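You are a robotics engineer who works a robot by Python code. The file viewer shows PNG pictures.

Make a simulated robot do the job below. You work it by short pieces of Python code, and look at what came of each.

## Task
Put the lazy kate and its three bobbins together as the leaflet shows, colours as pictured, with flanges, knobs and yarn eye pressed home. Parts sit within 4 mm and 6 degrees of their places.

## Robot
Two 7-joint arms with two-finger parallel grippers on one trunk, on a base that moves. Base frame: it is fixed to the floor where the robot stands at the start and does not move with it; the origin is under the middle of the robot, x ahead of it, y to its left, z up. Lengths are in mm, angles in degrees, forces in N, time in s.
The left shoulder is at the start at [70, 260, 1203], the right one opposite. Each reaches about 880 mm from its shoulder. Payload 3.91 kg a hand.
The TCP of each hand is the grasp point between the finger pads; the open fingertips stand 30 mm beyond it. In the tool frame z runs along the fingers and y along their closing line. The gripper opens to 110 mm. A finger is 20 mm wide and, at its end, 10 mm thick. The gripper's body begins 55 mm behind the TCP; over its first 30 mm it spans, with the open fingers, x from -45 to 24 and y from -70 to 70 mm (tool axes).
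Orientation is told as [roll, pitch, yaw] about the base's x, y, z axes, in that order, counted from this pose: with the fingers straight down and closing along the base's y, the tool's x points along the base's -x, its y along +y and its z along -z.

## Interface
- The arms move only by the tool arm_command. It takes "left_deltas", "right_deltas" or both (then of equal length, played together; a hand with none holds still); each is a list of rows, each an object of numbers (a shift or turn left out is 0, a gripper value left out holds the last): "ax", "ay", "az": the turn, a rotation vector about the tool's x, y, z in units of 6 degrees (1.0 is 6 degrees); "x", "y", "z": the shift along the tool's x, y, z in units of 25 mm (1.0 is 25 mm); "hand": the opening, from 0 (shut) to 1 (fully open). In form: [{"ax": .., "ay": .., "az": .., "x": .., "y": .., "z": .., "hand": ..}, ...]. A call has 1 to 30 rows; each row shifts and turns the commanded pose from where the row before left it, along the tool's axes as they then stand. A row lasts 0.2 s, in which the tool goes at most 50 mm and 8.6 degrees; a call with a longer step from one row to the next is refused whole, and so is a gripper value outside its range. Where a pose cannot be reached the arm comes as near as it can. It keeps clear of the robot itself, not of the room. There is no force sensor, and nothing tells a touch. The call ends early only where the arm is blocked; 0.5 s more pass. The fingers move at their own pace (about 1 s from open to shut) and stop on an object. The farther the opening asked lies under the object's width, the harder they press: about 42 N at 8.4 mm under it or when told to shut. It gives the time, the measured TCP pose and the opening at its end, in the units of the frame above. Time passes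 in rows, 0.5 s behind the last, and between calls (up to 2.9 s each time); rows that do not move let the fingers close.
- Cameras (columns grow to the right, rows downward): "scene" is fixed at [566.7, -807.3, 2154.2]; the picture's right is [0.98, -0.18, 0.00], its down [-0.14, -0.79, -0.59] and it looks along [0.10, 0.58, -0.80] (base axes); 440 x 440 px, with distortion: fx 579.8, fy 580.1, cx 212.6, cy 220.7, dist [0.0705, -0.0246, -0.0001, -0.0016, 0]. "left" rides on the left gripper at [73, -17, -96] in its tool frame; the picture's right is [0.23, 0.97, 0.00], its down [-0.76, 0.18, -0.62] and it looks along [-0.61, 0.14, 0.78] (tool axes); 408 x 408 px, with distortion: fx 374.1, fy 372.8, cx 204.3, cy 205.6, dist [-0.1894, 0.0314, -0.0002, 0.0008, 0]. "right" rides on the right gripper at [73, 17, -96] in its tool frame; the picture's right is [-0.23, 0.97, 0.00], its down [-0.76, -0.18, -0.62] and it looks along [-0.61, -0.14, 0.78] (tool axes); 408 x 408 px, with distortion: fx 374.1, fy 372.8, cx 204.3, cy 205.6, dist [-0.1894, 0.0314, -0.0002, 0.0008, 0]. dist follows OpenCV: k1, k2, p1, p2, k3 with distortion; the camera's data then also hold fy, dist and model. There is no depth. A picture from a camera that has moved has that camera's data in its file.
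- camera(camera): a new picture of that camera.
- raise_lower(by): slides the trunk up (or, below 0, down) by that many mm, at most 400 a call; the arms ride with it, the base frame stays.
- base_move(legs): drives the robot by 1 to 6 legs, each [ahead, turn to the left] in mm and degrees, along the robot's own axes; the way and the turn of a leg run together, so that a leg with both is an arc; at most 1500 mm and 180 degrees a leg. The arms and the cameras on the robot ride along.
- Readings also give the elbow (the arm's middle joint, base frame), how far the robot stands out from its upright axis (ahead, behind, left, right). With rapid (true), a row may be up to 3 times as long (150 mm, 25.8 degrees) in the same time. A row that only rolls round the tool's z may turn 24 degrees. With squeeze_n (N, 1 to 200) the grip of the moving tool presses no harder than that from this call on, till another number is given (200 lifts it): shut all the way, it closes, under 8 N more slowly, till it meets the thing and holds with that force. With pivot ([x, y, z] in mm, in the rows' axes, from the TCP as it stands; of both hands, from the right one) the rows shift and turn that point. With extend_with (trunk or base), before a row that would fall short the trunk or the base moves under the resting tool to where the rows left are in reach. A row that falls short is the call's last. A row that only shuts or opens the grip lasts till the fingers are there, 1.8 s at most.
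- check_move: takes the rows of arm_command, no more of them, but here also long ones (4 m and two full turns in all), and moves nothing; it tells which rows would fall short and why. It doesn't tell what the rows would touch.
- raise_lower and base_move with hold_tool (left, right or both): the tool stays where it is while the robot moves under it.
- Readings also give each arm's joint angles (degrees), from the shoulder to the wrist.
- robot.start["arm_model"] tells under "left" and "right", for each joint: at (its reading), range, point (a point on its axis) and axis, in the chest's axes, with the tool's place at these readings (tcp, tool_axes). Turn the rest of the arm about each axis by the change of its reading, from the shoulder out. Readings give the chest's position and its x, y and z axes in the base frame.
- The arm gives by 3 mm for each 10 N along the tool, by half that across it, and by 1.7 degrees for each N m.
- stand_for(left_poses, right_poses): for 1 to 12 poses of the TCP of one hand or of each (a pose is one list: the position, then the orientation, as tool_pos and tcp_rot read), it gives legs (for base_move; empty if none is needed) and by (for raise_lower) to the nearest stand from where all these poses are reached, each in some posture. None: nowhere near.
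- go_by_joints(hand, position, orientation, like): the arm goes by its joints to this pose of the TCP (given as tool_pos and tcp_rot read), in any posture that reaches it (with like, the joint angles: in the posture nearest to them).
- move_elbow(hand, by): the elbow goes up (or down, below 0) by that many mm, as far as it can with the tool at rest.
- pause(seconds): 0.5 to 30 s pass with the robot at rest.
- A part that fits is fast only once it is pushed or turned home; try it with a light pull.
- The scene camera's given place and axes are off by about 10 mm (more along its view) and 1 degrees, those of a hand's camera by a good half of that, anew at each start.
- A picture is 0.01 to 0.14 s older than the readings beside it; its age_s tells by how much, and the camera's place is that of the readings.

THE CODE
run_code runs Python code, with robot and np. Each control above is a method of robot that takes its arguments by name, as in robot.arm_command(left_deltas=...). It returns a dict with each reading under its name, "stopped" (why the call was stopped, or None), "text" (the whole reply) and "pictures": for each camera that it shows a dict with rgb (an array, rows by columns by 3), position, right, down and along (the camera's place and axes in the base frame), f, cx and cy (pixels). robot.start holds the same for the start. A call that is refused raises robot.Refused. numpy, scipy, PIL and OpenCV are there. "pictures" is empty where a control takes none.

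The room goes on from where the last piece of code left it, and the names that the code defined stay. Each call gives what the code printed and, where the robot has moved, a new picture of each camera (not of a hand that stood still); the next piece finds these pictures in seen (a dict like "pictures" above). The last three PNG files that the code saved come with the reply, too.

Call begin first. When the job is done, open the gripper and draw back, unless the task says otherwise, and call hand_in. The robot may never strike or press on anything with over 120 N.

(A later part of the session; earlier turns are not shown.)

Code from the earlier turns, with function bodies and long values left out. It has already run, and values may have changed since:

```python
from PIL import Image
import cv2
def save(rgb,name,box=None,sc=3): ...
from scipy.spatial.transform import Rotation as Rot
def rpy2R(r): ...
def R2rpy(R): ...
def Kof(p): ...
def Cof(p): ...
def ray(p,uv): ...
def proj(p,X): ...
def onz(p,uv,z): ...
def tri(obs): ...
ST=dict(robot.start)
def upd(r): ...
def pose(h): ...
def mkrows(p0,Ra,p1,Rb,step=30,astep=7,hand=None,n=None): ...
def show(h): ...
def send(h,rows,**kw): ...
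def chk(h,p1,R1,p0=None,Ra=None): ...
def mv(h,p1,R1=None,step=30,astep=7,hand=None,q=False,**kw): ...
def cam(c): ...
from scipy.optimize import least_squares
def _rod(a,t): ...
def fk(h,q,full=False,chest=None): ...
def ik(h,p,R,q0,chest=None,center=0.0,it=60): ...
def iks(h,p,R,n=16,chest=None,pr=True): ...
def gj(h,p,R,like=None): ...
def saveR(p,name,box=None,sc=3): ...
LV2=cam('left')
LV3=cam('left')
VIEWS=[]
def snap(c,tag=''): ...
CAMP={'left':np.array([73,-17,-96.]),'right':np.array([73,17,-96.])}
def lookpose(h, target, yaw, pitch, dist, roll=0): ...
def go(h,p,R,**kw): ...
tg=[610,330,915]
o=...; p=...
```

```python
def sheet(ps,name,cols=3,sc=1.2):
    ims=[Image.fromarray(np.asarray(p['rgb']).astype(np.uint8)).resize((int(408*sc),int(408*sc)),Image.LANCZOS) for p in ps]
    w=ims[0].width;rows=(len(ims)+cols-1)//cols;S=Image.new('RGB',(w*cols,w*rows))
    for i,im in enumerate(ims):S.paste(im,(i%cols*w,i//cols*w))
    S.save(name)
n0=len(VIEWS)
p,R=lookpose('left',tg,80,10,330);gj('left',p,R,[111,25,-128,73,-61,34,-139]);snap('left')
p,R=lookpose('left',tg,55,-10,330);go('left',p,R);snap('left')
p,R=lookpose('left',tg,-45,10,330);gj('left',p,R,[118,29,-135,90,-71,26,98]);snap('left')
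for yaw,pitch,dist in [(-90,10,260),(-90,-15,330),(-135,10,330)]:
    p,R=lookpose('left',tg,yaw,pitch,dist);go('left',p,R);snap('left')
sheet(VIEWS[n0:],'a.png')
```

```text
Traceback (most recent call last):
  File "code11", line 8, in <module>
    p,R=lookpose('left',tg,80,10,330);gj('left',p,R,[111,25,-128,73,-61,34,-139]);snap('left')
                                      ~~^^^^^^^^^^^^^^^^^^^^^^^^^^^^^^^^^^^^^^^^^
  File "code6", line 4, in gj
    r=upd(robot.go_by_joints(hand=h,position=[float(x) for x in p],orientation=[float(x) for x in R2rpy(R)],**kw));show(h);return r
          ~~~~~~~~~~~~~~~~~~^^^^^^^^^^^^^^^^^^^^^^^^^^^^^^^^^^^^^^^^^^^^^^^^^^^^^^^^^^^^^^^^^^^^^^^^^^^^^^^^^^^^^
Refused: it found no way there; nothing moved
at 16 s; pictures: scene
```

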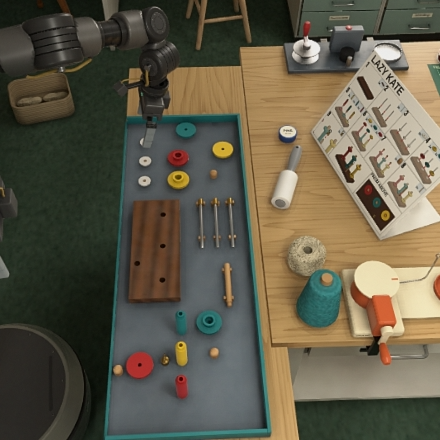

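```python
n0=len(VIEWS)
for yaw,pitch,dist in [(45,10,330),(90,10,270),(90,-12,330),(135,10,330),(180,5,330)]:
    p,R=lookpose('left',tg,yaw,pitch,dist);t=chk('left',p,R)
    if 'every row' in t: mv('left',p,R);snap('left')
    else: print(yaw,pitch,t)
sheet(VIEWS[n0:],'a.png')
```

```text
left pos [ 588.5  266.2 1114.5] rot [ 0.3 10.2 45.1] open 109.6 J [ 115.5  -13.7  136.6   78.7   66.3   34.8 -103.2] elb [ 416.6  192.5 1464. ]
view 1 
left pos [ 631.6  292.8 1057.3] rot [ 0.  10.3 90.2] open 109.6 J [106.8  -8.7 134.1  69.9  65.2  24.2 -59. ] elb [ 436.   224.  1416.5]
view 2 
90 -12 left hand would fall short: row 9, 10 (row 9: the arm would meet the robot's body; short by 9.0 mm and 2.0 degrees; another posture of the arm reaches the last pose; with extend_with the robot looks for a place from which the rows are in reach)
left pos [ 673.   309.5 1115.6] rot [  0.1  10.  134.4] open 109.6 J [110.4  -8.  130.9  64.3  65.8  24.3 -11.3] elb [ 432.   231.4 1435.5]
view 3 
left pos [ 684.1  360.1 1108.6] rot [  -0.1    5.3 -179.5] open 109.6 J [107.7  -4.1 129.6  56.4  62.7  31.2  35. ] elb [ 436.7  256.4 1418.1]
view 4
at 23 s; pictures: scene, left, a.png
```

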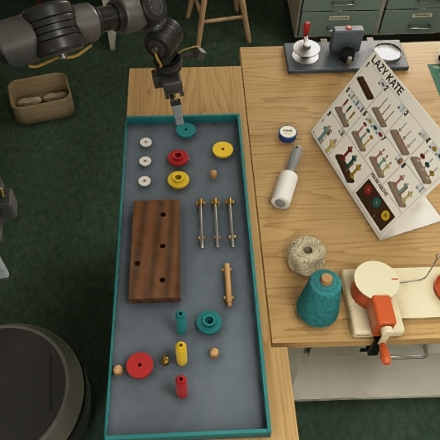

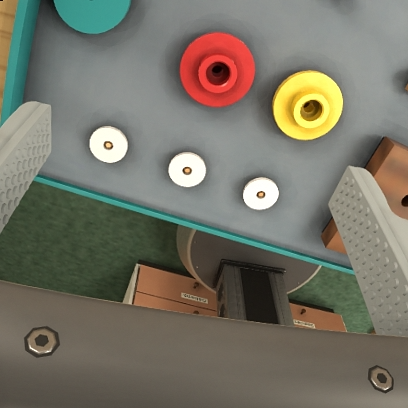

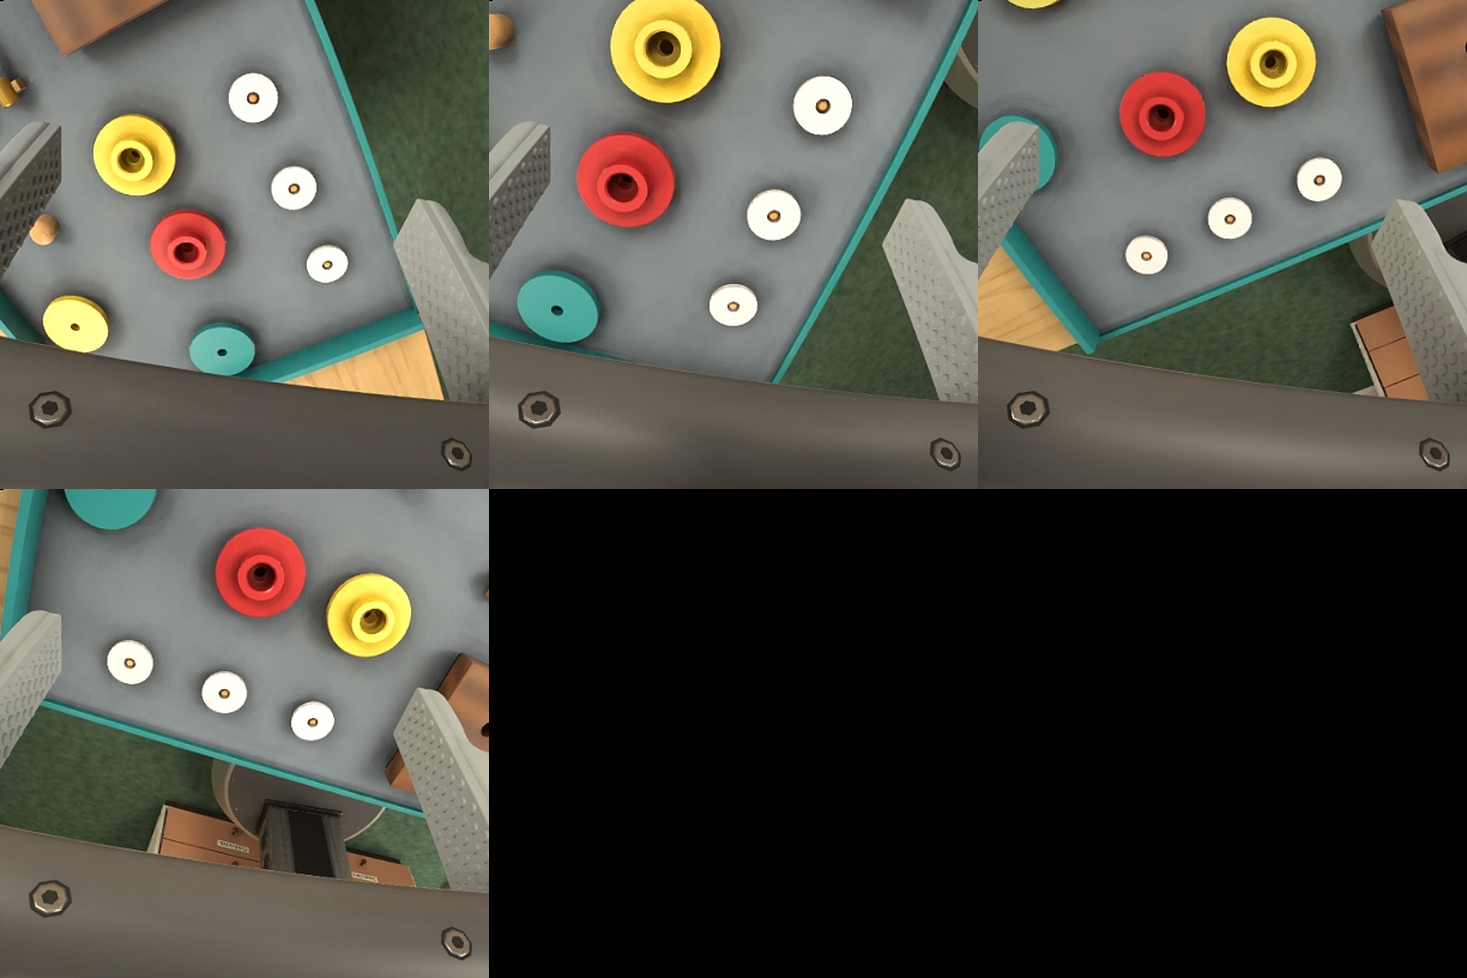

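```python
n0=len(VIEWS)
for yaw,pitch,dist in [(-135,10,330),(-90,10,260),(-90,-20,300),(-60,-10,330)]:
    p,R=lookpose('left',tg,yaw,pitch,dist);t=chk('left',p,R)
    if 'every row' in t: mv('left',p,R);snap('left')
    else: print(yaw,pitch,t)
for tgt,yaw,pitch,dist in [([620,150,915],-90,10,330),([660,80,915],-110,15,300)]:
    p,R=lookpose('left',tgt,yaw,pitch,dist);t=chk('left',p,R)
    if 'every row' in t: mv('left',p,R);snap('left')
    else: print(yaw,pitch,t)
sheet(VIEWS[n0:],'a.png')
```

```text
left pos [ 630.1  390.7 1115. ] rot [   0.     9.9 -135.3] open 109.6 J [113.7 -11.6 127.9  81.1  50.8  23.3  61.5] elb [ 419.1  208.4 1455.7]
view 5 
left pos [ 592.2  363.8 1047.4] rot [  0.1   9.9 -89.7] open 109.6 J [111.2 -14.7 136.9  87.7  39.   24.5 103.7] elb [ 424.5  186.4 1434.8]
view 6 
left pos [ 583.2  458.6 1040.5] rot [ -0.2 -19.5 -90.1] open 109.6 J [103.8  17.1 136.1  60.4  72.1  31.1 107.4] elb [ 418.   390.3 1385.4]
view 7 
left pos [ 524.3  421.3 1082.3] rot [ -0.1 -10.2 -60.4] open 109.6 J [115.1  -2.  126.2  99.   61.5  15.3 117. ] elb [ 422.8  273.1 1463.8]
view 8 
-90 10 left hand would fall short: row 7, 8, 9, 10 (row 7: the arm would meet the robot's body; short by 10.0 mm and 2.0 degrees; another posture of the arm reaches the last pose; with extend_with the robot looks for a place from which the rows are in reach)
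-110 15 left hand would fall short: row 6, 7, 8, 9, 10 (row 6: the arm would meet the robot's body; short by 22.0 mm and 4.0 degrees; another posture of the arm reaches the last pose; with extend_with the robot looks for a place from which the rows are in reach)
at 32 s; pictures: scene, left, a.png
```

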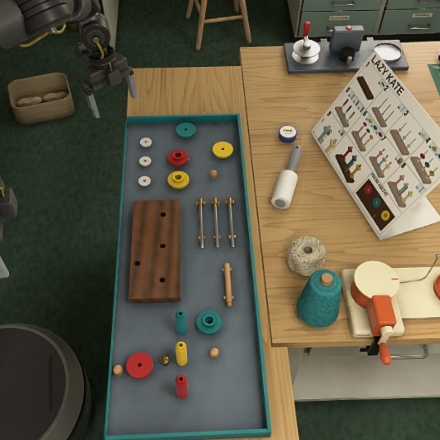

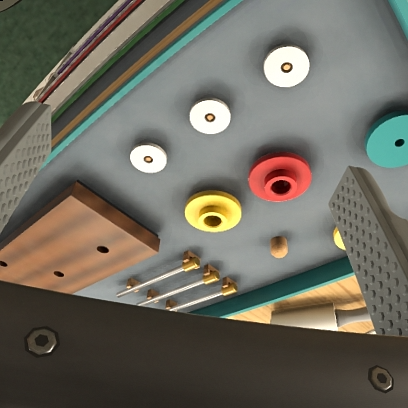

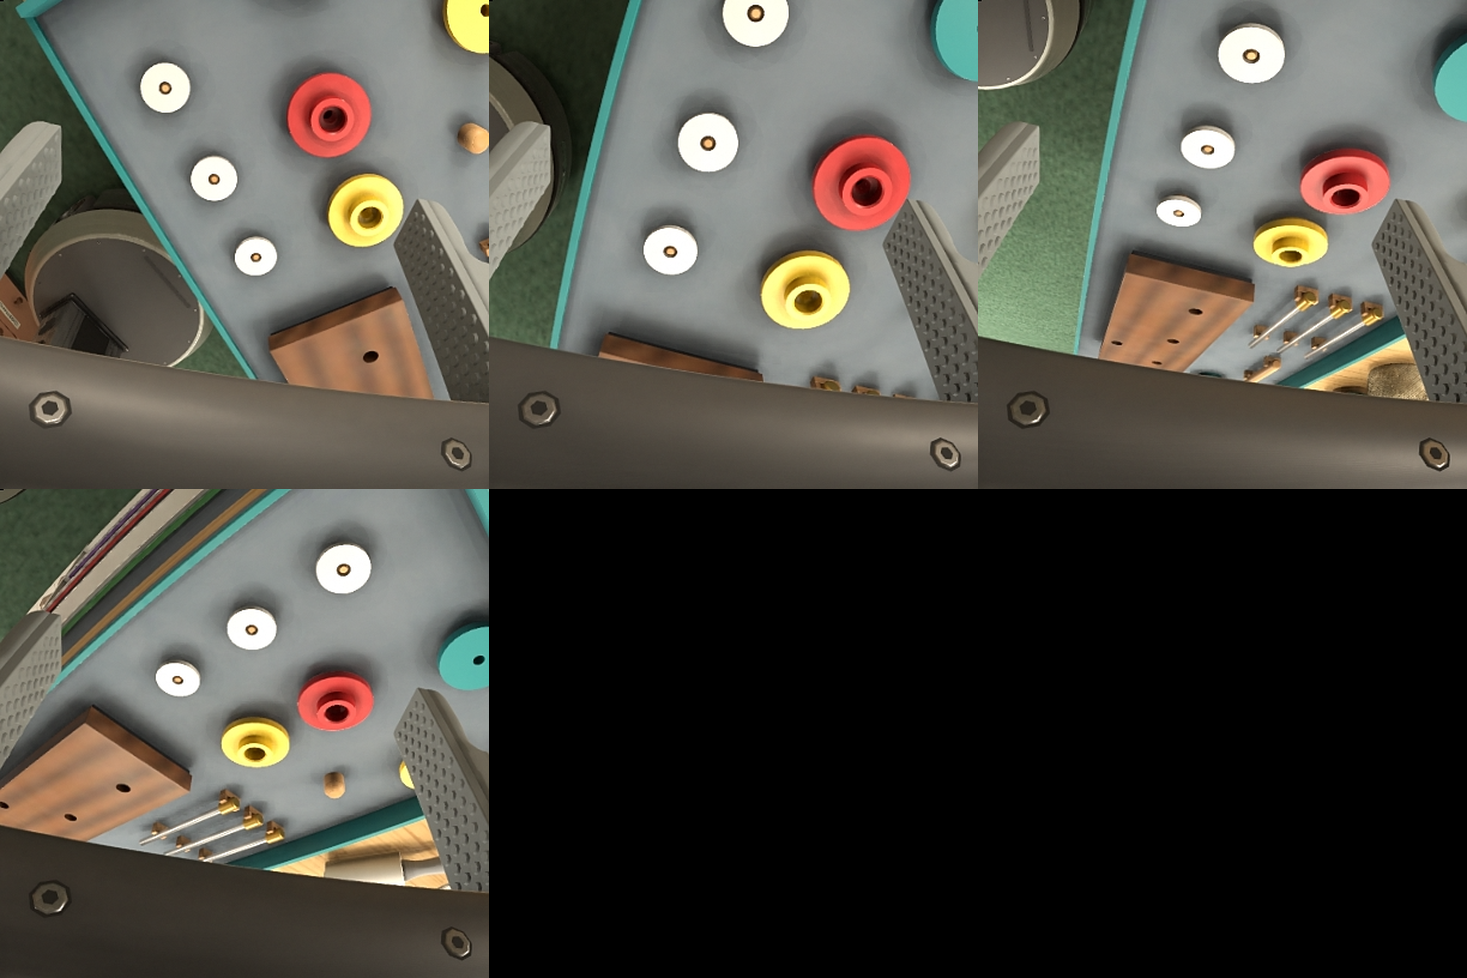

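```python
mv('left',[620,400,1230],rpy2R([0,-10,-70]))
done=False
for p,r in [([700,300,1230],[0,-10,-70]),([760,220,1230],[0,-35,0]),([720,350,1250],[0,-10,-30]),([600,450,1250],[0,-20,-90])]:
    R=rpy2R(r);o=[a for a in iks('left',p,R,pr=False) if a[0][2]<-60 and a[0][0]>50]
    if not o: print('none',p);continue
    try: gj('left',p,R,o[0][0]);done=True;break
    except robot.Refused as e: print(p,e)
```

```text
left pos [ 621.1  401.8 1231.4] rot [  0.  -10.  -69.6] open 109.6 J [125.    4.  133.9  67.3  70.   42.5 137.1] elb [ 388.6  308.5 1521.1]
[700, 300, 1230] it found no way there; nothing moved
left pos [ 761.2  220.  1228.6] rot [ -0.2 -35.1   0. ] open 109.6 J [107.1  19.9 -99.2  62.6 -68.5  -7.8 132.5] elb [ 420.   360.3 1426.4]
at 42 s; pictures: scene, left
```

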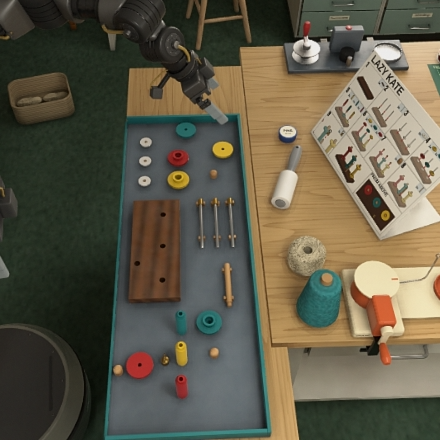

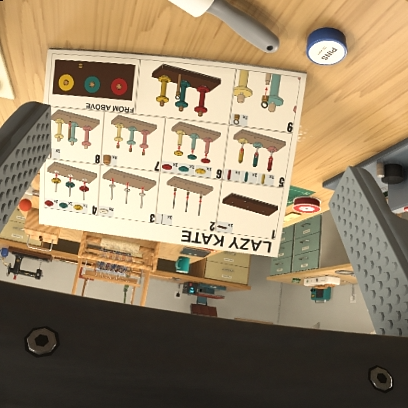

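```python
def views(h,L):
    n0=len(VIEWS)
    for tgt,yaw,pitch,dist in L:
        p,R=lookpose(h,tgt,yaw,pitch,dist);t=chk(h,p,R)
        if 'every row' in t: mv(h,p,R);snap(h)
        else: print(yaw,pitch,p,t)
    if len(VIEWS)>n0: sheet(VIEWS[n0:],'a.png')
views('left',[([620,200,915],-45,0,380),([620,120,915],-90,10,330),([690,100,915],-90,15,270),([620,50,915],-135,10,350),([650,100,915],-170,0,330),([640,80,915],-40,5,330),([660,90,915],-10,0,300)])
```

```text
left pos [ 508.9  255.9 1146. ] rot [  0.2  -0.1 -44.8] open 109.6 J [ 117.7   33.3 -116.4  108.3  -72.9   18.4  117.6] elb [ 368.9  444.4 1464.7]
view 9 
left pos [ 592.4  179.2 1113. ] rot [ -0.2   9.8 -89.8] open 109.6 J [ 113.     8.5 -126.3   80.5  -71.5   24.4   67.4] elb [ 425.8  288.4 1452.1]
view 10 
left pos [ 666.8  124.5 1061.6] rot [ -0.1  14.9 -90.1] open 109.6 J [  95.6  -17.2 -144.6   26.3  -79.    41.5   42.2] elb [ 423.3  132.8 1331.7]
view 11 
left pos [ 646.3  119.1 1132.3] rot [  -0.1   10.2 -135.2] open 109.6 J [ 112.3   -0.1 -126.6   66.8  -68.7   25.    20.2] elb [ 427.2  234.9 1448.4]
view 12 
-170 0 [ 735.48  144.71 1101.06] left hand would fall short: row 8, 9, 10 (row 8: joint 3 at its end (1 is at the shoulder); short by 10.0 mm and 3.0 degrees; another posture of the arm reaches the last pose; with extend_with the robot looks for a place from which the rows are in reach)
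left pos [ 562.8  106.7 1106.9] rot [  0.2   5.1 -40.2] open 109.6 J [ 109.6    6.1 -117.5   81.7  -72.3   25.6  123.3] elb [ 430.3  274.8 1441.2]
view 13 
left pos [ 579.3   77.1 1075.5] rot [-0.2  0.3 -9.9] open 109.6 J [ 103.7    5.  -112.9   77.3  -71.7   18.4  152.6] elb [ 443.2  262.2 1401.4]
view 14
at 56 s; pictures: scene, left, a.png
```

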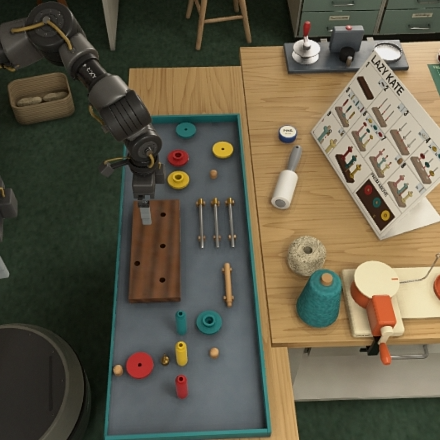

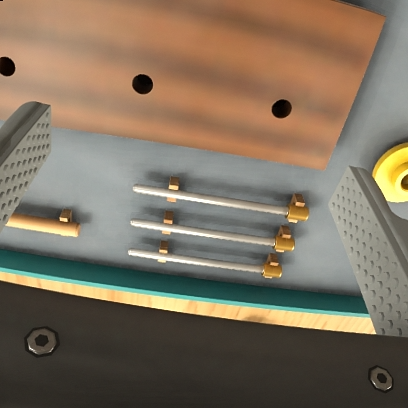

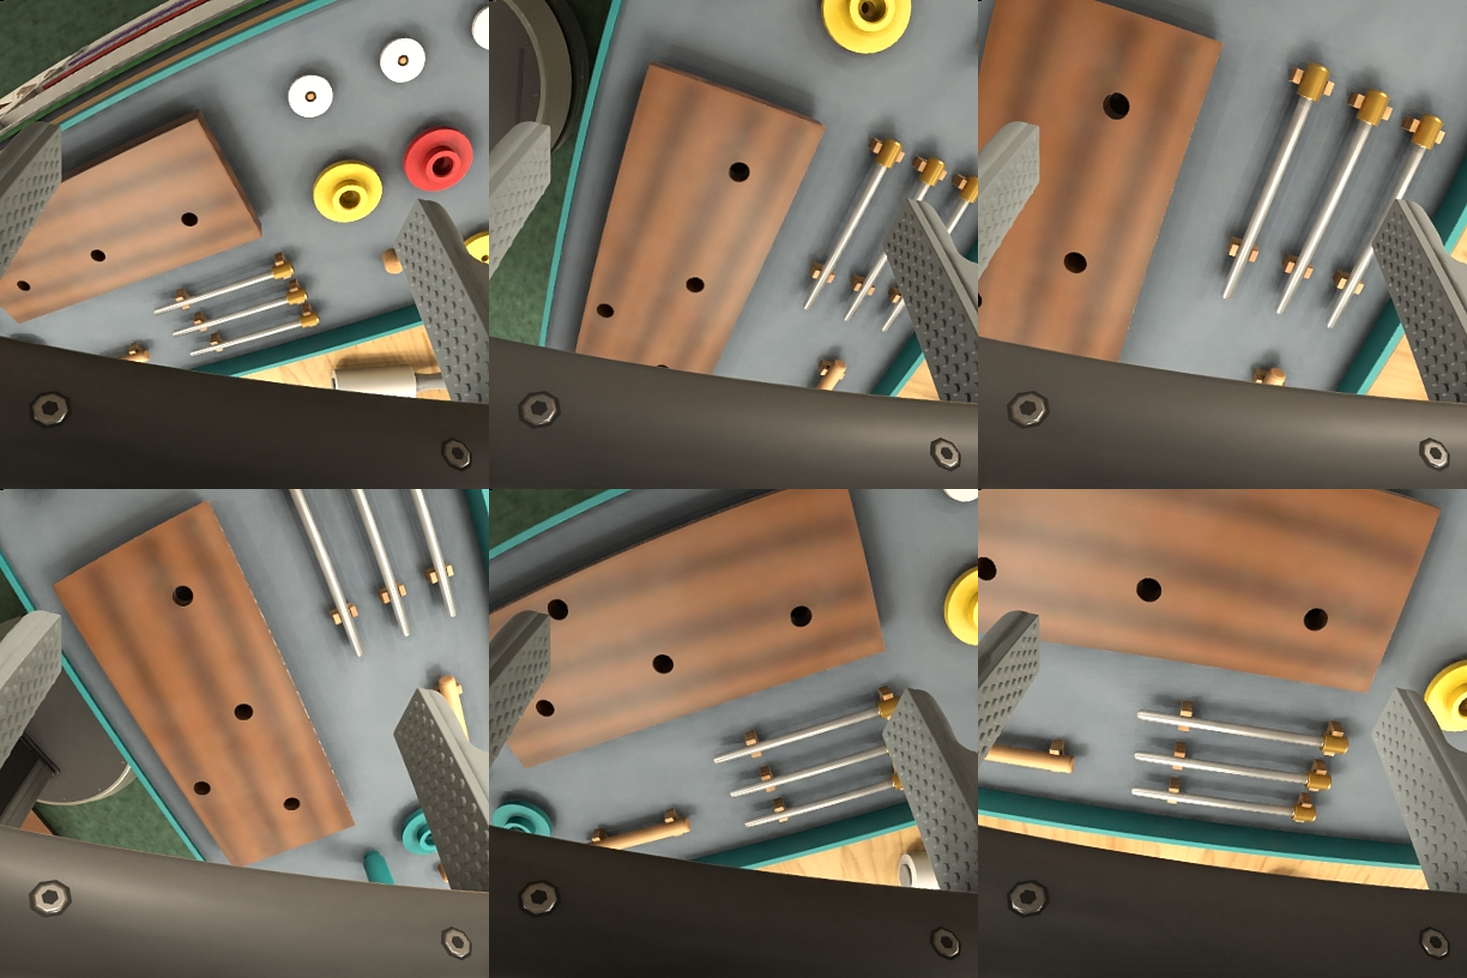

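```python
mv('left',[560,400,1220],rpy2R([0,0,-60]))
mv('right',[480,-150,1250],rpy2R([0,0,-40]))
views('right',[([590,-20,925],-45,5,370),([590,0,925],-90,5,350),([590,-30,925],-135,5,350),([560,-100,925],-180,5,370),([590,-30,925],135,5,350),([590,0,925],90,10,350),([600,0,925],45,5,350)])
```

```text
left pos [ 559.7  402.1 1221.9] rot [  0.2  -0.4 -59.8] open 109.6 J [ 129.9   37.9 -132.4   85.6  -76.8   31.3   70.1] elb [ 323.7  471.8 1504.6]
right pos [ 481.  -149.9 1250. ] rot [  0.    0.3 -40.2] open 110.3 J [ 131.4   19.7 -114.3  108.5  -68.8   34.  -143. ] elb [ 352.  -362.  1554.7]
right pos [ 548.1   70.1 1153.1] rot [ -0.1   4.8 -44.8] open 110.3 J [ 114.7  -14.8 -118.9   64.9  -63.7   40.2 -142.2] elb [ 401.8 -136.5 1457.6]
view 15 
right pos [ 619.8   82.6 1137.4] rot [  0.    4.8 -88.4] open 110.3 J [ 111.4  -24.  -139.6   44.4  -48.5   54.9  -98.6] elb [ 391.9  -87.3 1421.6]
view 16 
right pos [ 672.1    7.2 1135.7] rot [  -0.3    5.3 -135. ] open 110.3 J [ 106.3  -19.2 -138.4   34.   -60.7   51.5  -71.9] elb [ 412.1 -117.3 1396.6]
view 17 
right pos [ 652.1 -136.2 1155.2] rot [  -0.1    5.3 -179.8] open 110.3 J [ 111.7    6.2 -119.4   64.8  -71.6   26.4  -31.6] elb [ 425.4 -272.2 1447.6]
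view 18 
right pos [ 626.7 -110.7 1136.3] rot [  0.1   5.  134.7] open 110.3 J [ 110.6    2.8 -119.3   68.1  -73.3   24.6   19.2] elb [ 430.3 -251.7 1441.8]
view 19 
right pos [ 558.1  -66.1 1143.2] rot [ 0.  10.1 90.1] open 110.3 J [ 115.8   -4.  -121.7   79.3  -72.8   29.8   78.1] elb [ 416.4 -207.9 1473. ]
view 20 
right pos [ 517.7  -35.7 1134.8] rot [ 0.   4.9 44.8] open 110.3 J [ 113.7   -0.5 -114.    87.   -71.2   28.1  130.9] elb [ 418.6 -228.6 1463. ]
view 21
at 74 s; pictures: scene, right, left, a.png
```

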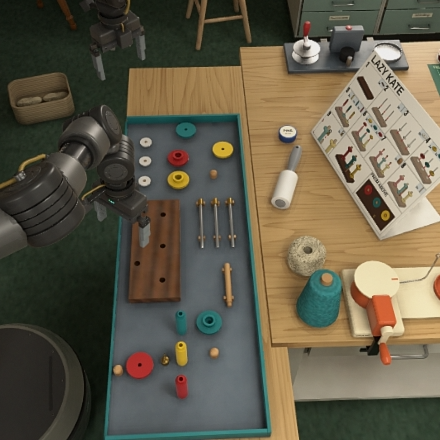

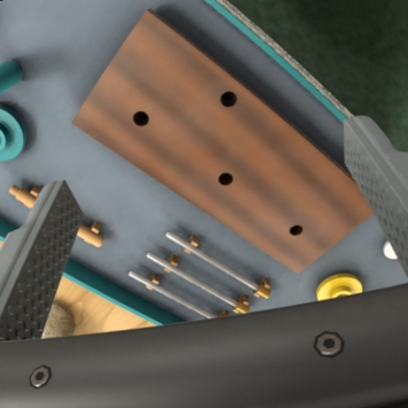

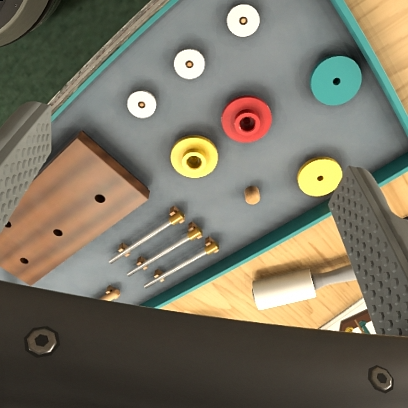

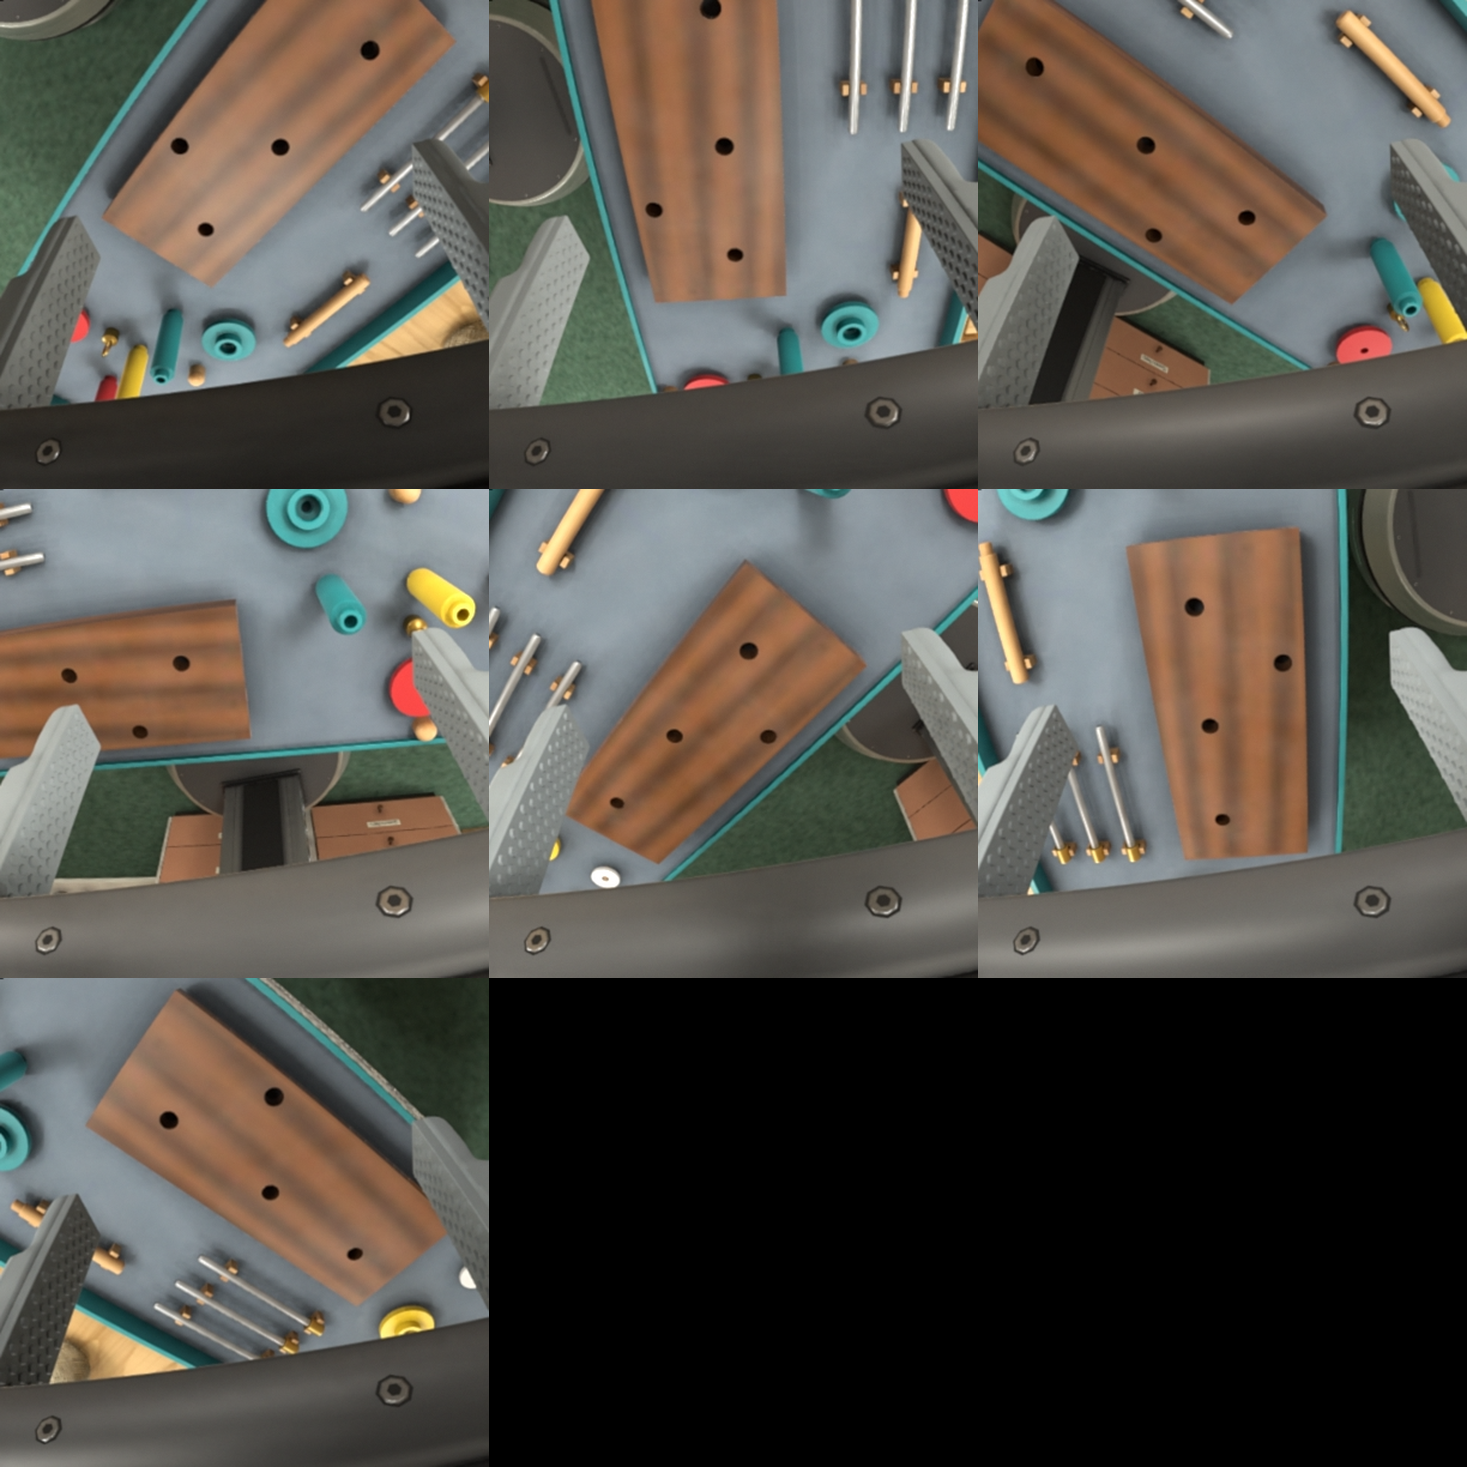

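```python
views('right',[([560,-230,925],20,0,380),([550,-250,925],60,5,360),([560,-250,925],100,5,360),([550,-270,925],150,5,350),([560,-250,925],-160,0,370),([620,-150,925],150,10,330)])
```

```text
right pos [ 438.  -236.6 1154.4] rot [-0.2  0.3 20.3] open 110.3 J [ 122.5   34.5 -115.9  125.7  -69.7   17.9  157.9] elb [ 352.8 -450.2 1488. ]
view 22 
right pos [ 478.2 -311.9 1146. ] rot [-0.1  5.  59.9] open 110.3 J [ 123.    37.5 -123.9  113.6  -73.6   19.5  100.3] elb [ 346.1 -469.1 1479.2]
view 23 
right pos [ 542.8 -341.3 1145. ] rot [ -0.2   4.9 100. ] open 110.3 J [ 123.1   34.4 -131.2   99.5  -68.9   19.7   48.9] elb [ 353.8 -452.2 1484.2]
view 24 
right pos [ 607.6 -340.2 1135.7] rot [  0.2   4.7 150. ] open 110.3 J [ 117.1   31.  -128.7   84.   -67.8   20.6   -9.8] elb [ 378.7 -431.  1460.3]
view 25 
right pos [ 675.5 -242.9 1147.1] rot [  -0.2    0.2 -159.9] open 110.3 J [ 111.5    9.3 -135.    53.9  -67.5   41.   -65.8] elb [ 430.2 -300.1 1440.4]
view 26 
right pos [ 656.4 -204.5 1123.2] rot [  0.2  10.2 149.8] open 110.3 J [ 109.    13.5 -119.2   70.9  -72.3   15.2   -3.2] elb [ 426.1 -322.2 1431. ]
view 27
at 88 s; pictures: scene, right, a.png
```

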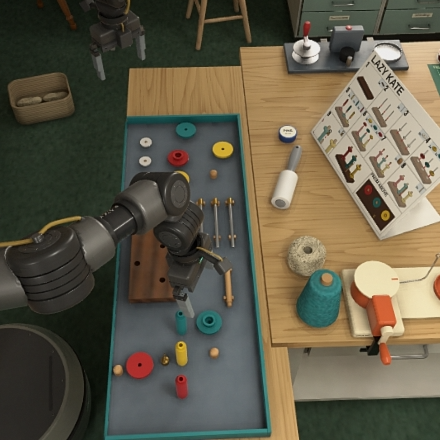

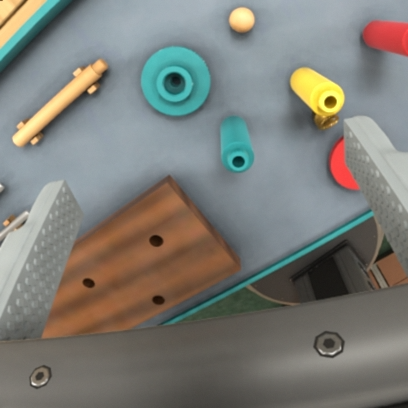

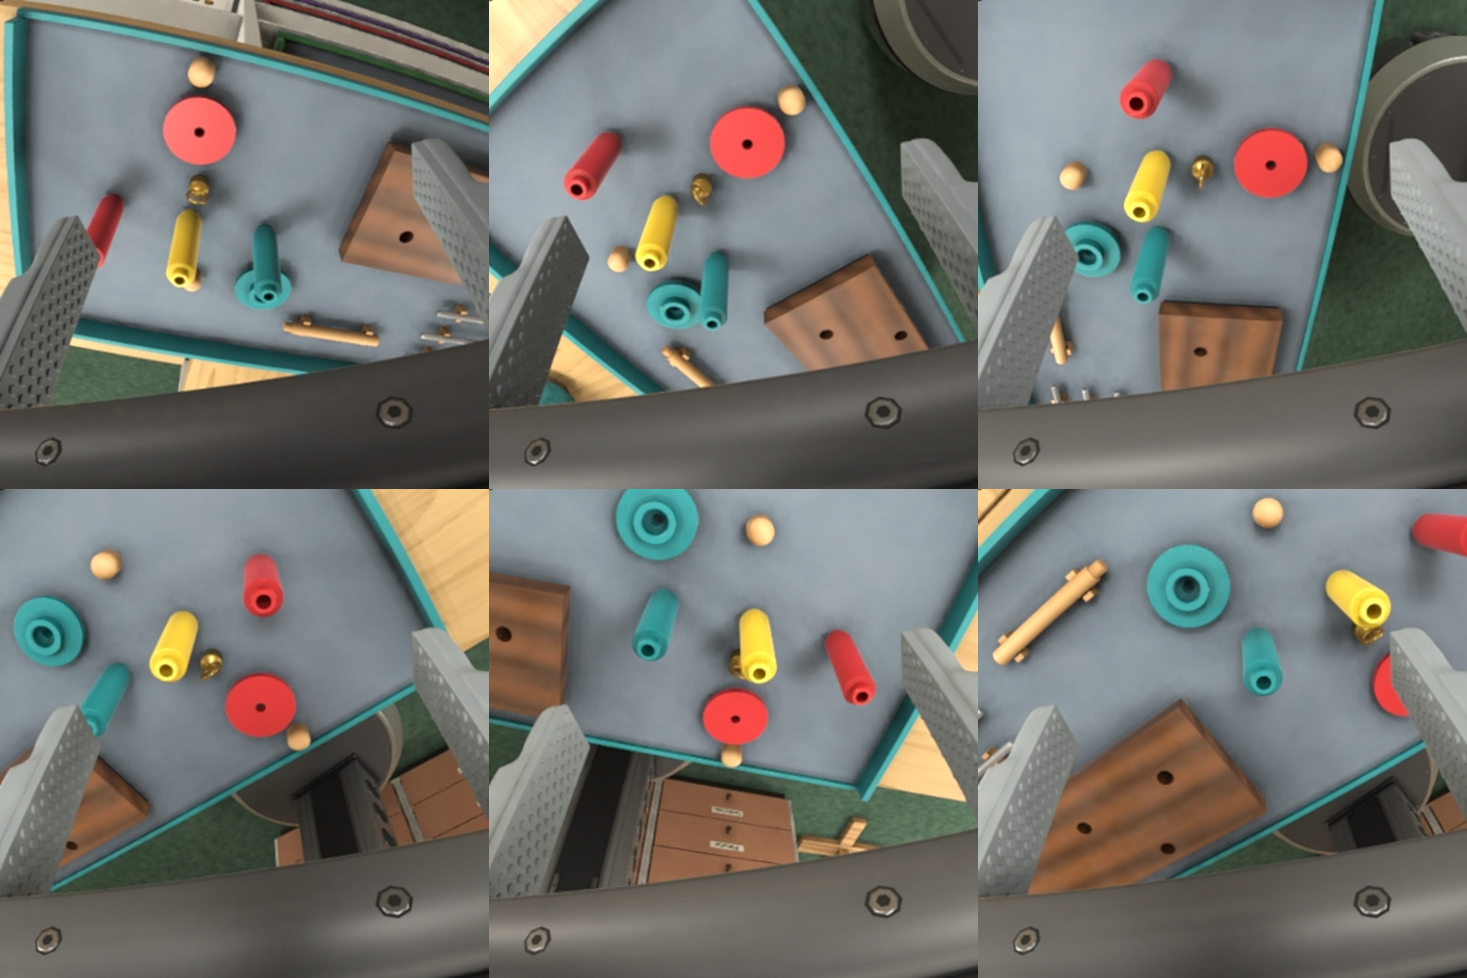

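```python
from scipy import ndimage as ndi
V=VIEWS
F0={}
F0['H1']=tri([(V[10],((739-489)/1.2,172/1.2)),(V[14],(281,108))])[0]
F0['H2']=tri([(V[10],((695-489)/1.2,285/1.2)),(V[14],(142,84))])[0]
F0['H3']=tri([(V[21],(141,119)),(V[15],(206/1.2,229/1.2))])[0]
F0['H4']=tri([(V[21],(229,99)),(V[15],(180/1.2,146/1.2))])[0]
F0['W1']=tri([(V[0],(331,132.5)),(V[4],(108,145))])[0]
F0['W2']=tri([(V[0],(251.5,101)),(V[4],(187,170.5))])[0]
F0['W3']=tri([(V[0],(163.5,69.5)),(V[4],(261,194.5))])[0]
F0['UT']=tri([(V[0],(315,261)),(V[1],(222/1.2,352/1.2))])[0]
F0['UY']=onz(V[1],(75/1.2,327/1.2),F0['UT'][2])
F0['UR']=tri([(V[22],(199/1.2,132/1.2)),(V[25],(260/1.2,(707-489)/1.2))])[0]
F0['CR']=tri([(V[23],((577-489)/1.2,188/1.2)),(V[25],(263/1.2,(600-489)/1.2))])[0]
F0['CY']=tri([(V[23],((651-489)/1.2,260/1.2)),(V[25],(166/1.2,(669-489)/1.2))])[0]
F0['CT']=tri([(V[23],((712-489)/1.2,323/1.2)),(V[27],(238,161))])[0]
for k in F0:print(k,F0[k])
RAD={k:(6.3 if k[0]=='H' else 4) for k in F0}
def blob(p,uv,rpx,washer=False,srch=9):
    U=4;w=int(rpx*1.6+srch+3);x0=int(round(uv[0]))-w;y0=int(round(uv[1]))-w
    if uv[0]<rpx+4 or uv[1]<rpx+4 or uv[0]>403-rpx or uv[1]>403-rpx:return None
    im=np.pad(np.asarray(p['rgb']).astype(np.float32),((60,60),(60,60),(0,0)),mode='edge')[y0+60:y0+61+2*w,x0+60:x0+61+2*w]
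    g=im[...,2] if washer else im.max(2)
    g=cv2.resize(g,None,fx=U,fy=U,interpolation=cv2.INTER_CUBIC)
    r=rpx*U;d=ndi.gaussian_filter(g,r*0.5)-ndi.gaussian_filter(g,r*1.1)
    yy,xx=np.mgrid[:g.shape[0],:g.shape[1]];c=(g.shape[0]-1)/2
    d[np.hypot(xx-c,yy-c)>srch*U]=1e9
    iy,ix=np.unravel_index(d.argmin(),d.shape);rr=np.hypot(xx-ix,yy-iy)
    bg=np.median(g[(rr>r*1.25)&(rr<r*1.6)]);fg=np.percentile(g[rr<r*0.9],25)
    if bg-fg<35:return None
    th=fg+(bg-fg)*(0.65 if washer else 0.55)
    m=ndi.binary_fill_holes(g<th);lab,n=ndi.label(m)
    if lab[iy,ix]==0:return None
    m=lab==lab[iy,ix];A=m.sum()
    if A>np.pi*r*r*1.5 or A<np.pi*r*r*0.3 or rr[m].max()>1.7*r:return None
    return np.array([x0+(xx[m].mean()+.5)/U-.5,y0+(yy[m].mean()+.5)/U-.5]),A/U/U
def detect(vi,F,srch=9):
    p=V[vi];out={}
    for k,X in F.items():
        D=(X-p['position'])@np.array(p['along'])
        if D<50:continue
        Y=(X-p['position'])@Cof(p)
        if np.hypot(Y[0],Y[1])/Y[2]>0.9:continue
        uv=proj(p,X)[0];b=blob(p,uv,RAD[k]*374/np.linalg.norm(X-p['position']),k[0]=='W',srch)
        if b is not None:out[k]=b[0]
    return out
OBS={i:detect(i,F0) for i in range(len(V))}
for i in OBS:print(i,{k:np.round(v-proj(V[i],F0[k])[0],1).tolist() for k,v in OBS[i].items()})
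```

```text
H1 [612.39 134.31 919.7 ]
H2 [599.78  34.46 920.67]
H3 [585.35 -59.71 935.8 ]
H4 [531.78  -5.88 935.13]
W1 [596.18 424.99 900.98]
W2 [586.24 349.2  900.36]
W3 [576.85 273.34 900.65]
UT [722.29 454.27 905.06]
UY [817.99 356.26 905.06]
UR [ 512.92 -265.12  916.78]
CR [ 596.3  -340.04  992.02]
CY [ 604.16 -268.28  990.62]
CT [ 614.7  -193.46  990.81]
0 {'W1': [0.4, -0.4], 'W2': [0.2, -0.2], 'W3': [0.5, -0.6], 'UT': [0.0, -0.1]}
1 {'W2': [-0.1, 1.3], 'W3': [0.0, 1.2], 'UT': [-0.0, 0.1], 'UY': [-0.3, -0.0]}
2 {'W1': [-0.4, 0.7], 'W2': [-0.9, 0.6], 'W3': [-0.7, 0.1], 'UT': [-0.7, -0.3]}
3 {'W1': [1.4, -0.5], 'W2': [1.2, -0.0], 'W3': [1.3, 0.4]}
4 {'W1': [0.7, -0.4], 'W2': [0.3, -0.3], 'W3': [0.2, -0.3]}
5 {'H1': [1.9, 0.2], 'W1': [0.8, 1.5], 'W2': [0.5, 0.8]}
6 {'W2': [-3.3, 1.7], 'W3': [-2.9, 1.3]}
7 {'H1': [0.5, 0.5], 'H2': [0.8, -0.0], 'H4': [1.7, -8.7], 'W1': [-3.2, 0.3], 'W2': [-1.9, 1.1], 'W3': [-1.5, 0.7]}
8 {'H1': [1.7, -0.7], 'H2': [2.0, -1.3], 'W1': [0.2, -0.8], 'W2': [0.9, -0.3], 'W3': [1.0, -0.8], 'UT': [0.2, -0.8], 'UY': [-7.9, 1.3]}
9 {'H1': [1.6, -0.2], 'H2': [1.8, -0.8], 'H3': [4.8, -6.7], 'W2': [2.7, -1.4], 'W3': [2.5, -1.7]}
10 {'H1': [0.6, 0.3], 'H2': [0.4, 0.3], 'H4': [2.0, -7.7]}
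11 {'H1': [-1.9, -0.3], 'H2': [-1.2, -0.9]}
12 {'H1': [-0.2, -1.8], 'H2': [0.0, -1.7], 'H3': [2.8, -7.3], 'H4': [0.7, -8.2]}
13 {'H1': [1.7, -0.1], 'H2': [1.4, -0.5], 'H3': [3.9, -5.1], 'H4': [5.2, -6.7]}
14 {'H1': [0.9, -0.6], 'H2': [0.7, -1.2]}
15 {'H1': [-5.2, 4.8], 'H2': [-3.0, 3.4], 'H3': [-0.8, -0.4], 'H4': [-0.9, -0.7], 'CT': [1.4, 0.3]}
16 {'H2': [-4.3, 5.7], 'H3': [-0.0, -0.8], 'H4': [-0.6, -0.5]}
17 {'H1': [-1.4, 9.6], 'H2': [-2.5, 6.8], 'H3': [2.0, -2.2], 'H4': [1.3, -1.3], 'UR': [-4.3, -3.0], 'CT': [-2.9, -2.0]}
18 {'H2': [0.0, 8.6], 'H3': [5.1, -1.1], 'H4': [3.8, 0.4], 'CY': [-6.7, 1.4], 'CT': [-3.3, 3.7]}
19 {'H1': [1.2, 6.4], 'H2': [-0.1, 6.9], 'H3': [-0.9, -3.9], 'H4': [-1.0, -2.3]}
20 {'H1': [1.3, 4.7], 'H2': [0.9, 6.4], 'H3': [-1.5, 0.2], 'H4': [-1.5, 0.5]}
21 {'H1': [-0.4, 3.5], 'H2': [0.6, 5.0], 'H3': [-1.4, 0.0], 'H4': [-1.4, 0.2]}
22 {'H3': [-10.1, -5.5], 'UR': [-0.4, -0.3], 'CY': [-0.5, 2.1], 'CT': [-2.7, 0.1]}
23 {'H3': [-6.1, -7.5], 'H4': [-4.6, -7.2], 'UR': [-1.1, 1.7], 'CR': [-0.1, 2.0], 'CY': [-1.1, 3.2], 'CT': [-1.8, 0.1]}
24 {'H3': [1.0, -6.9], 'UR': [0.4, 2.2], 'CR': [2.1, 2.8], 'CY': [0.4, 3.7], 'CT': [1.9, 1.2]}
25 {'H4': [6.4, -3.7], 'UR': [-0.2, 0.3], 'CR': [1.3, 0.3], 'CY': [0.4, 0.4]}
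26 {'UR': [-2.1, 0.3], 'CR': [-1.4, -0.4], 'CY': [-1.3, -0.2], 'CT': [1.9, 2.5]}
27 {'H2': [1.6, 6.5], 'H3': [4.7, -5.7], 'H4': [3.9, -3.3], 'CY': [-6.6, 2.8], 'CT': [-1.1, 2.5]}
at 88 s; pictures: none, as the robot has not moved
```

```python
def nomext(h):
    Ps=[p for p in V if p['cam']==h]
    t=np.mean([p['tR'].T@(p['position']-p['tp']) for p in Ps],0)
    R=Rot.from_matrix([p['tR'].T@Cof(p) for p in Ps]).mean().as_matrix()
    print(h,t,np.std([p['tR'].T@(p['position']-p['tp']) for p in Ps],0));return t,R
NOM={h:nomext(h) for h in('left','right')}
EXT={h:np.zeros(6) for h in NOM}
def camat(p,ext=None,dp=None):
    h=p['cam'];e=EXT[h] if ext is None else ext
    tp,tR=p['tp'],p['tR']
    if dp is not None: tp=tp+dp[:3];tR=Rot.from_rotvec(dp[3:],degrees=True).as_matrix()@tR
    C=tR@Rot.from_rotvec(e[3:],degrees=True).as_matrix()@NOM[h][1]
    q=dict(p);q['position']=tp+tR@(NOM[h][0]+e[:3]);q['right'],q['down'],q['along']=C.T;q['tp']=tp;q['tR']=tR;return q
keys=list(F0);vis=[i for i in OBS if len(OBS[i])>=2]
def unpack(x):
    E={'left':x[:6],'right':x[6:12]};F=dict(zip(keys,x[12:12+3*len(keys)].reshape(-1,3)));D=dict(zip(vis,x[12+3*len(keys):].reshape(-1,6)));return E,F,D
SP,SR=0.5,0.12
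def res(x):
    E,F,D=unpack(x);r=[]
    for i in vis:
        q=camat(V[i],E[V[i]['cam']],D[i]);ks=list(OBS[i])
        r.append(((proj(q,[F[k] for k in ks])-np.array([OBS[i][k] for k in ks]))/0.25).ravel())
    for i in vis:r.append(D[i]/[SP,SP,SP,SR,SR,SR])
    for h in E:r.append(E[h]/[5,5,5,1,1,1])
    return np.concatenate(r)
x0=np.r_[np.zeros(12),np.array([F0[k] for k in keys]).ravel(),np.zeros(6*len(vis))]
import time;t0=time.time()
sol=least_squares(res,x0,loss='soft_l1',x_scale='jac',max_nfev=30);E,F,D=unpack(sol.x);print(time.time()-t0,sol.cost)
sd=np.sqrt(np.diag(np.linalg.inv(sol.jac.T@sol.jac)))
print(E,sd[:12])
for k in F:print(k,F[k])
for i in vis:
    q=camat(V[i],E[V[i]['cam']],D[i]);print(i,D[i],{k:np.round(v-proj(q,F[k])[0],1).tolist() for k,v in OBS[i].items() if np.abs(v-proj(q,F[k])[0]).max()>0.5})
```

```text
left [ 72.24 -17.06 -95.92] [0.77 0.99 0.99]
right [ 72.18  17.17 -95.77] [1.3  0.83 0.66]
45.31912851333618 51.62791144861311
{'left': array([-2.11,  2.98,  5.07,  0.35,  0.  ,  0.27]), 'right': array([ 4.7 ,  0.82, -0.21, -0.66,  0.35,  0.46])} [0.65 0.6  1.46 0.1  0.11 0.08 0.55 0.48 1.48 0.07 0.09 0.08]
H1 [612.92 134.44 917.15]
H2 [600.2   35.33 917.17]
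H3 [587.55 -63.79 917.08]
H4 [531.4   -6.06 917.28]
W1 [595.59 422.88 900.21]
W2 [585.96 348.46 900.17]
W3 [576.35 274.04 900.17]
UT [719.87 451.12 903.52]
UY [806.38 347.4  907.18]
UR [ 511.62 -265.17  903.33]
CR [ 597.12 -343.88  982.28]
CY [ 606.88 -269.5   982.16]
CT [ 616.5  -195.04  982.2 ]
0 [-0.28 -0.28 -0.25 -0.11  0.07  0.01] {}
1 [ 0.51  0.15 -0.38  0.03  0.04 -0.04] {'UY': [-0.1, 5.2]}
2 [-0.19  0.1   0.57  0.08  0.01  0.01] {}
3 [-0.28 -0.2  -0.1  -0.02  0.04  0.18] {}
4 [ 0.07 -0.51 -0.06 -0.09 -0.02  0.04] {}
5 [ 0.74  0.18 -0.18  0.09 -0.13  0.05] {}
6 [-0.72  0.29  0.05  0.02  0.07 -0.05] {}
7 [ 0.9   0.03  0.28 -0.09 -0.06 -0.12] {}
8 [-0.29  0.07  0.48 -0.09 -0.11  0.03] {}
9 [ 0.15  0.02 -0.09  0.04 -0.03  0.  ] {}
10 [-0.13  0.24 -0.02  0.04  0.03 -0.05] {}
11 [-0.3   0.19 -0.19  0.06  0.02 -0.01] {}
12 [-0.3   0.02 -0.4   0.12  0.03  0.01] {}
13 [ 0.   -0.5   0.16 -0.14 -0.   -0.  ] {}
14 [ 0.45  0.29  0.44  0.04 -0.07  0.03] {}
15 [ 0.13  0.32  0.68 -0.03 -0.06  0.05] {}
16 [-0.07 -0.01 -0.03  0.    0.   -0.06] {}
17 [ 0.28 -0.11  0.1   0.01 -0.02 -0.04] {}
18 [-0.41  0.1  -0.15 -0.03  0.04 -0.01] {}
19 [ 0.22 -0.15 -0.34 -0.14 -0.07 -0.  ] {}
20 [-0.08  0.17 -0.32 -0.03  0.04 -0.01] {}
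21 [ 0.1  -0.47  0.11 -0.08 -0.03  0.  ] {}
22 [-0.3  -0.33  0.14 -0.04  0.03 -0.02] {}
23 [ 0.16  0.37  0.2   0.08 -0.07 -0.  ] {}
24 [ 0.34 -0.18  0.08  0.02 -0.02  0.02] {}
25 [-0.28  0.41  0.15  0.07  0.02  0.01] {}
26 [ 0.21 -0.24 -0.37 -0.04 -0.05  0.03] {}
27 [-0.12 -0.19 -0.18 -0.03  0.02  0.01] {}
at 88 s; pictures: none, as the robot has not moved
```

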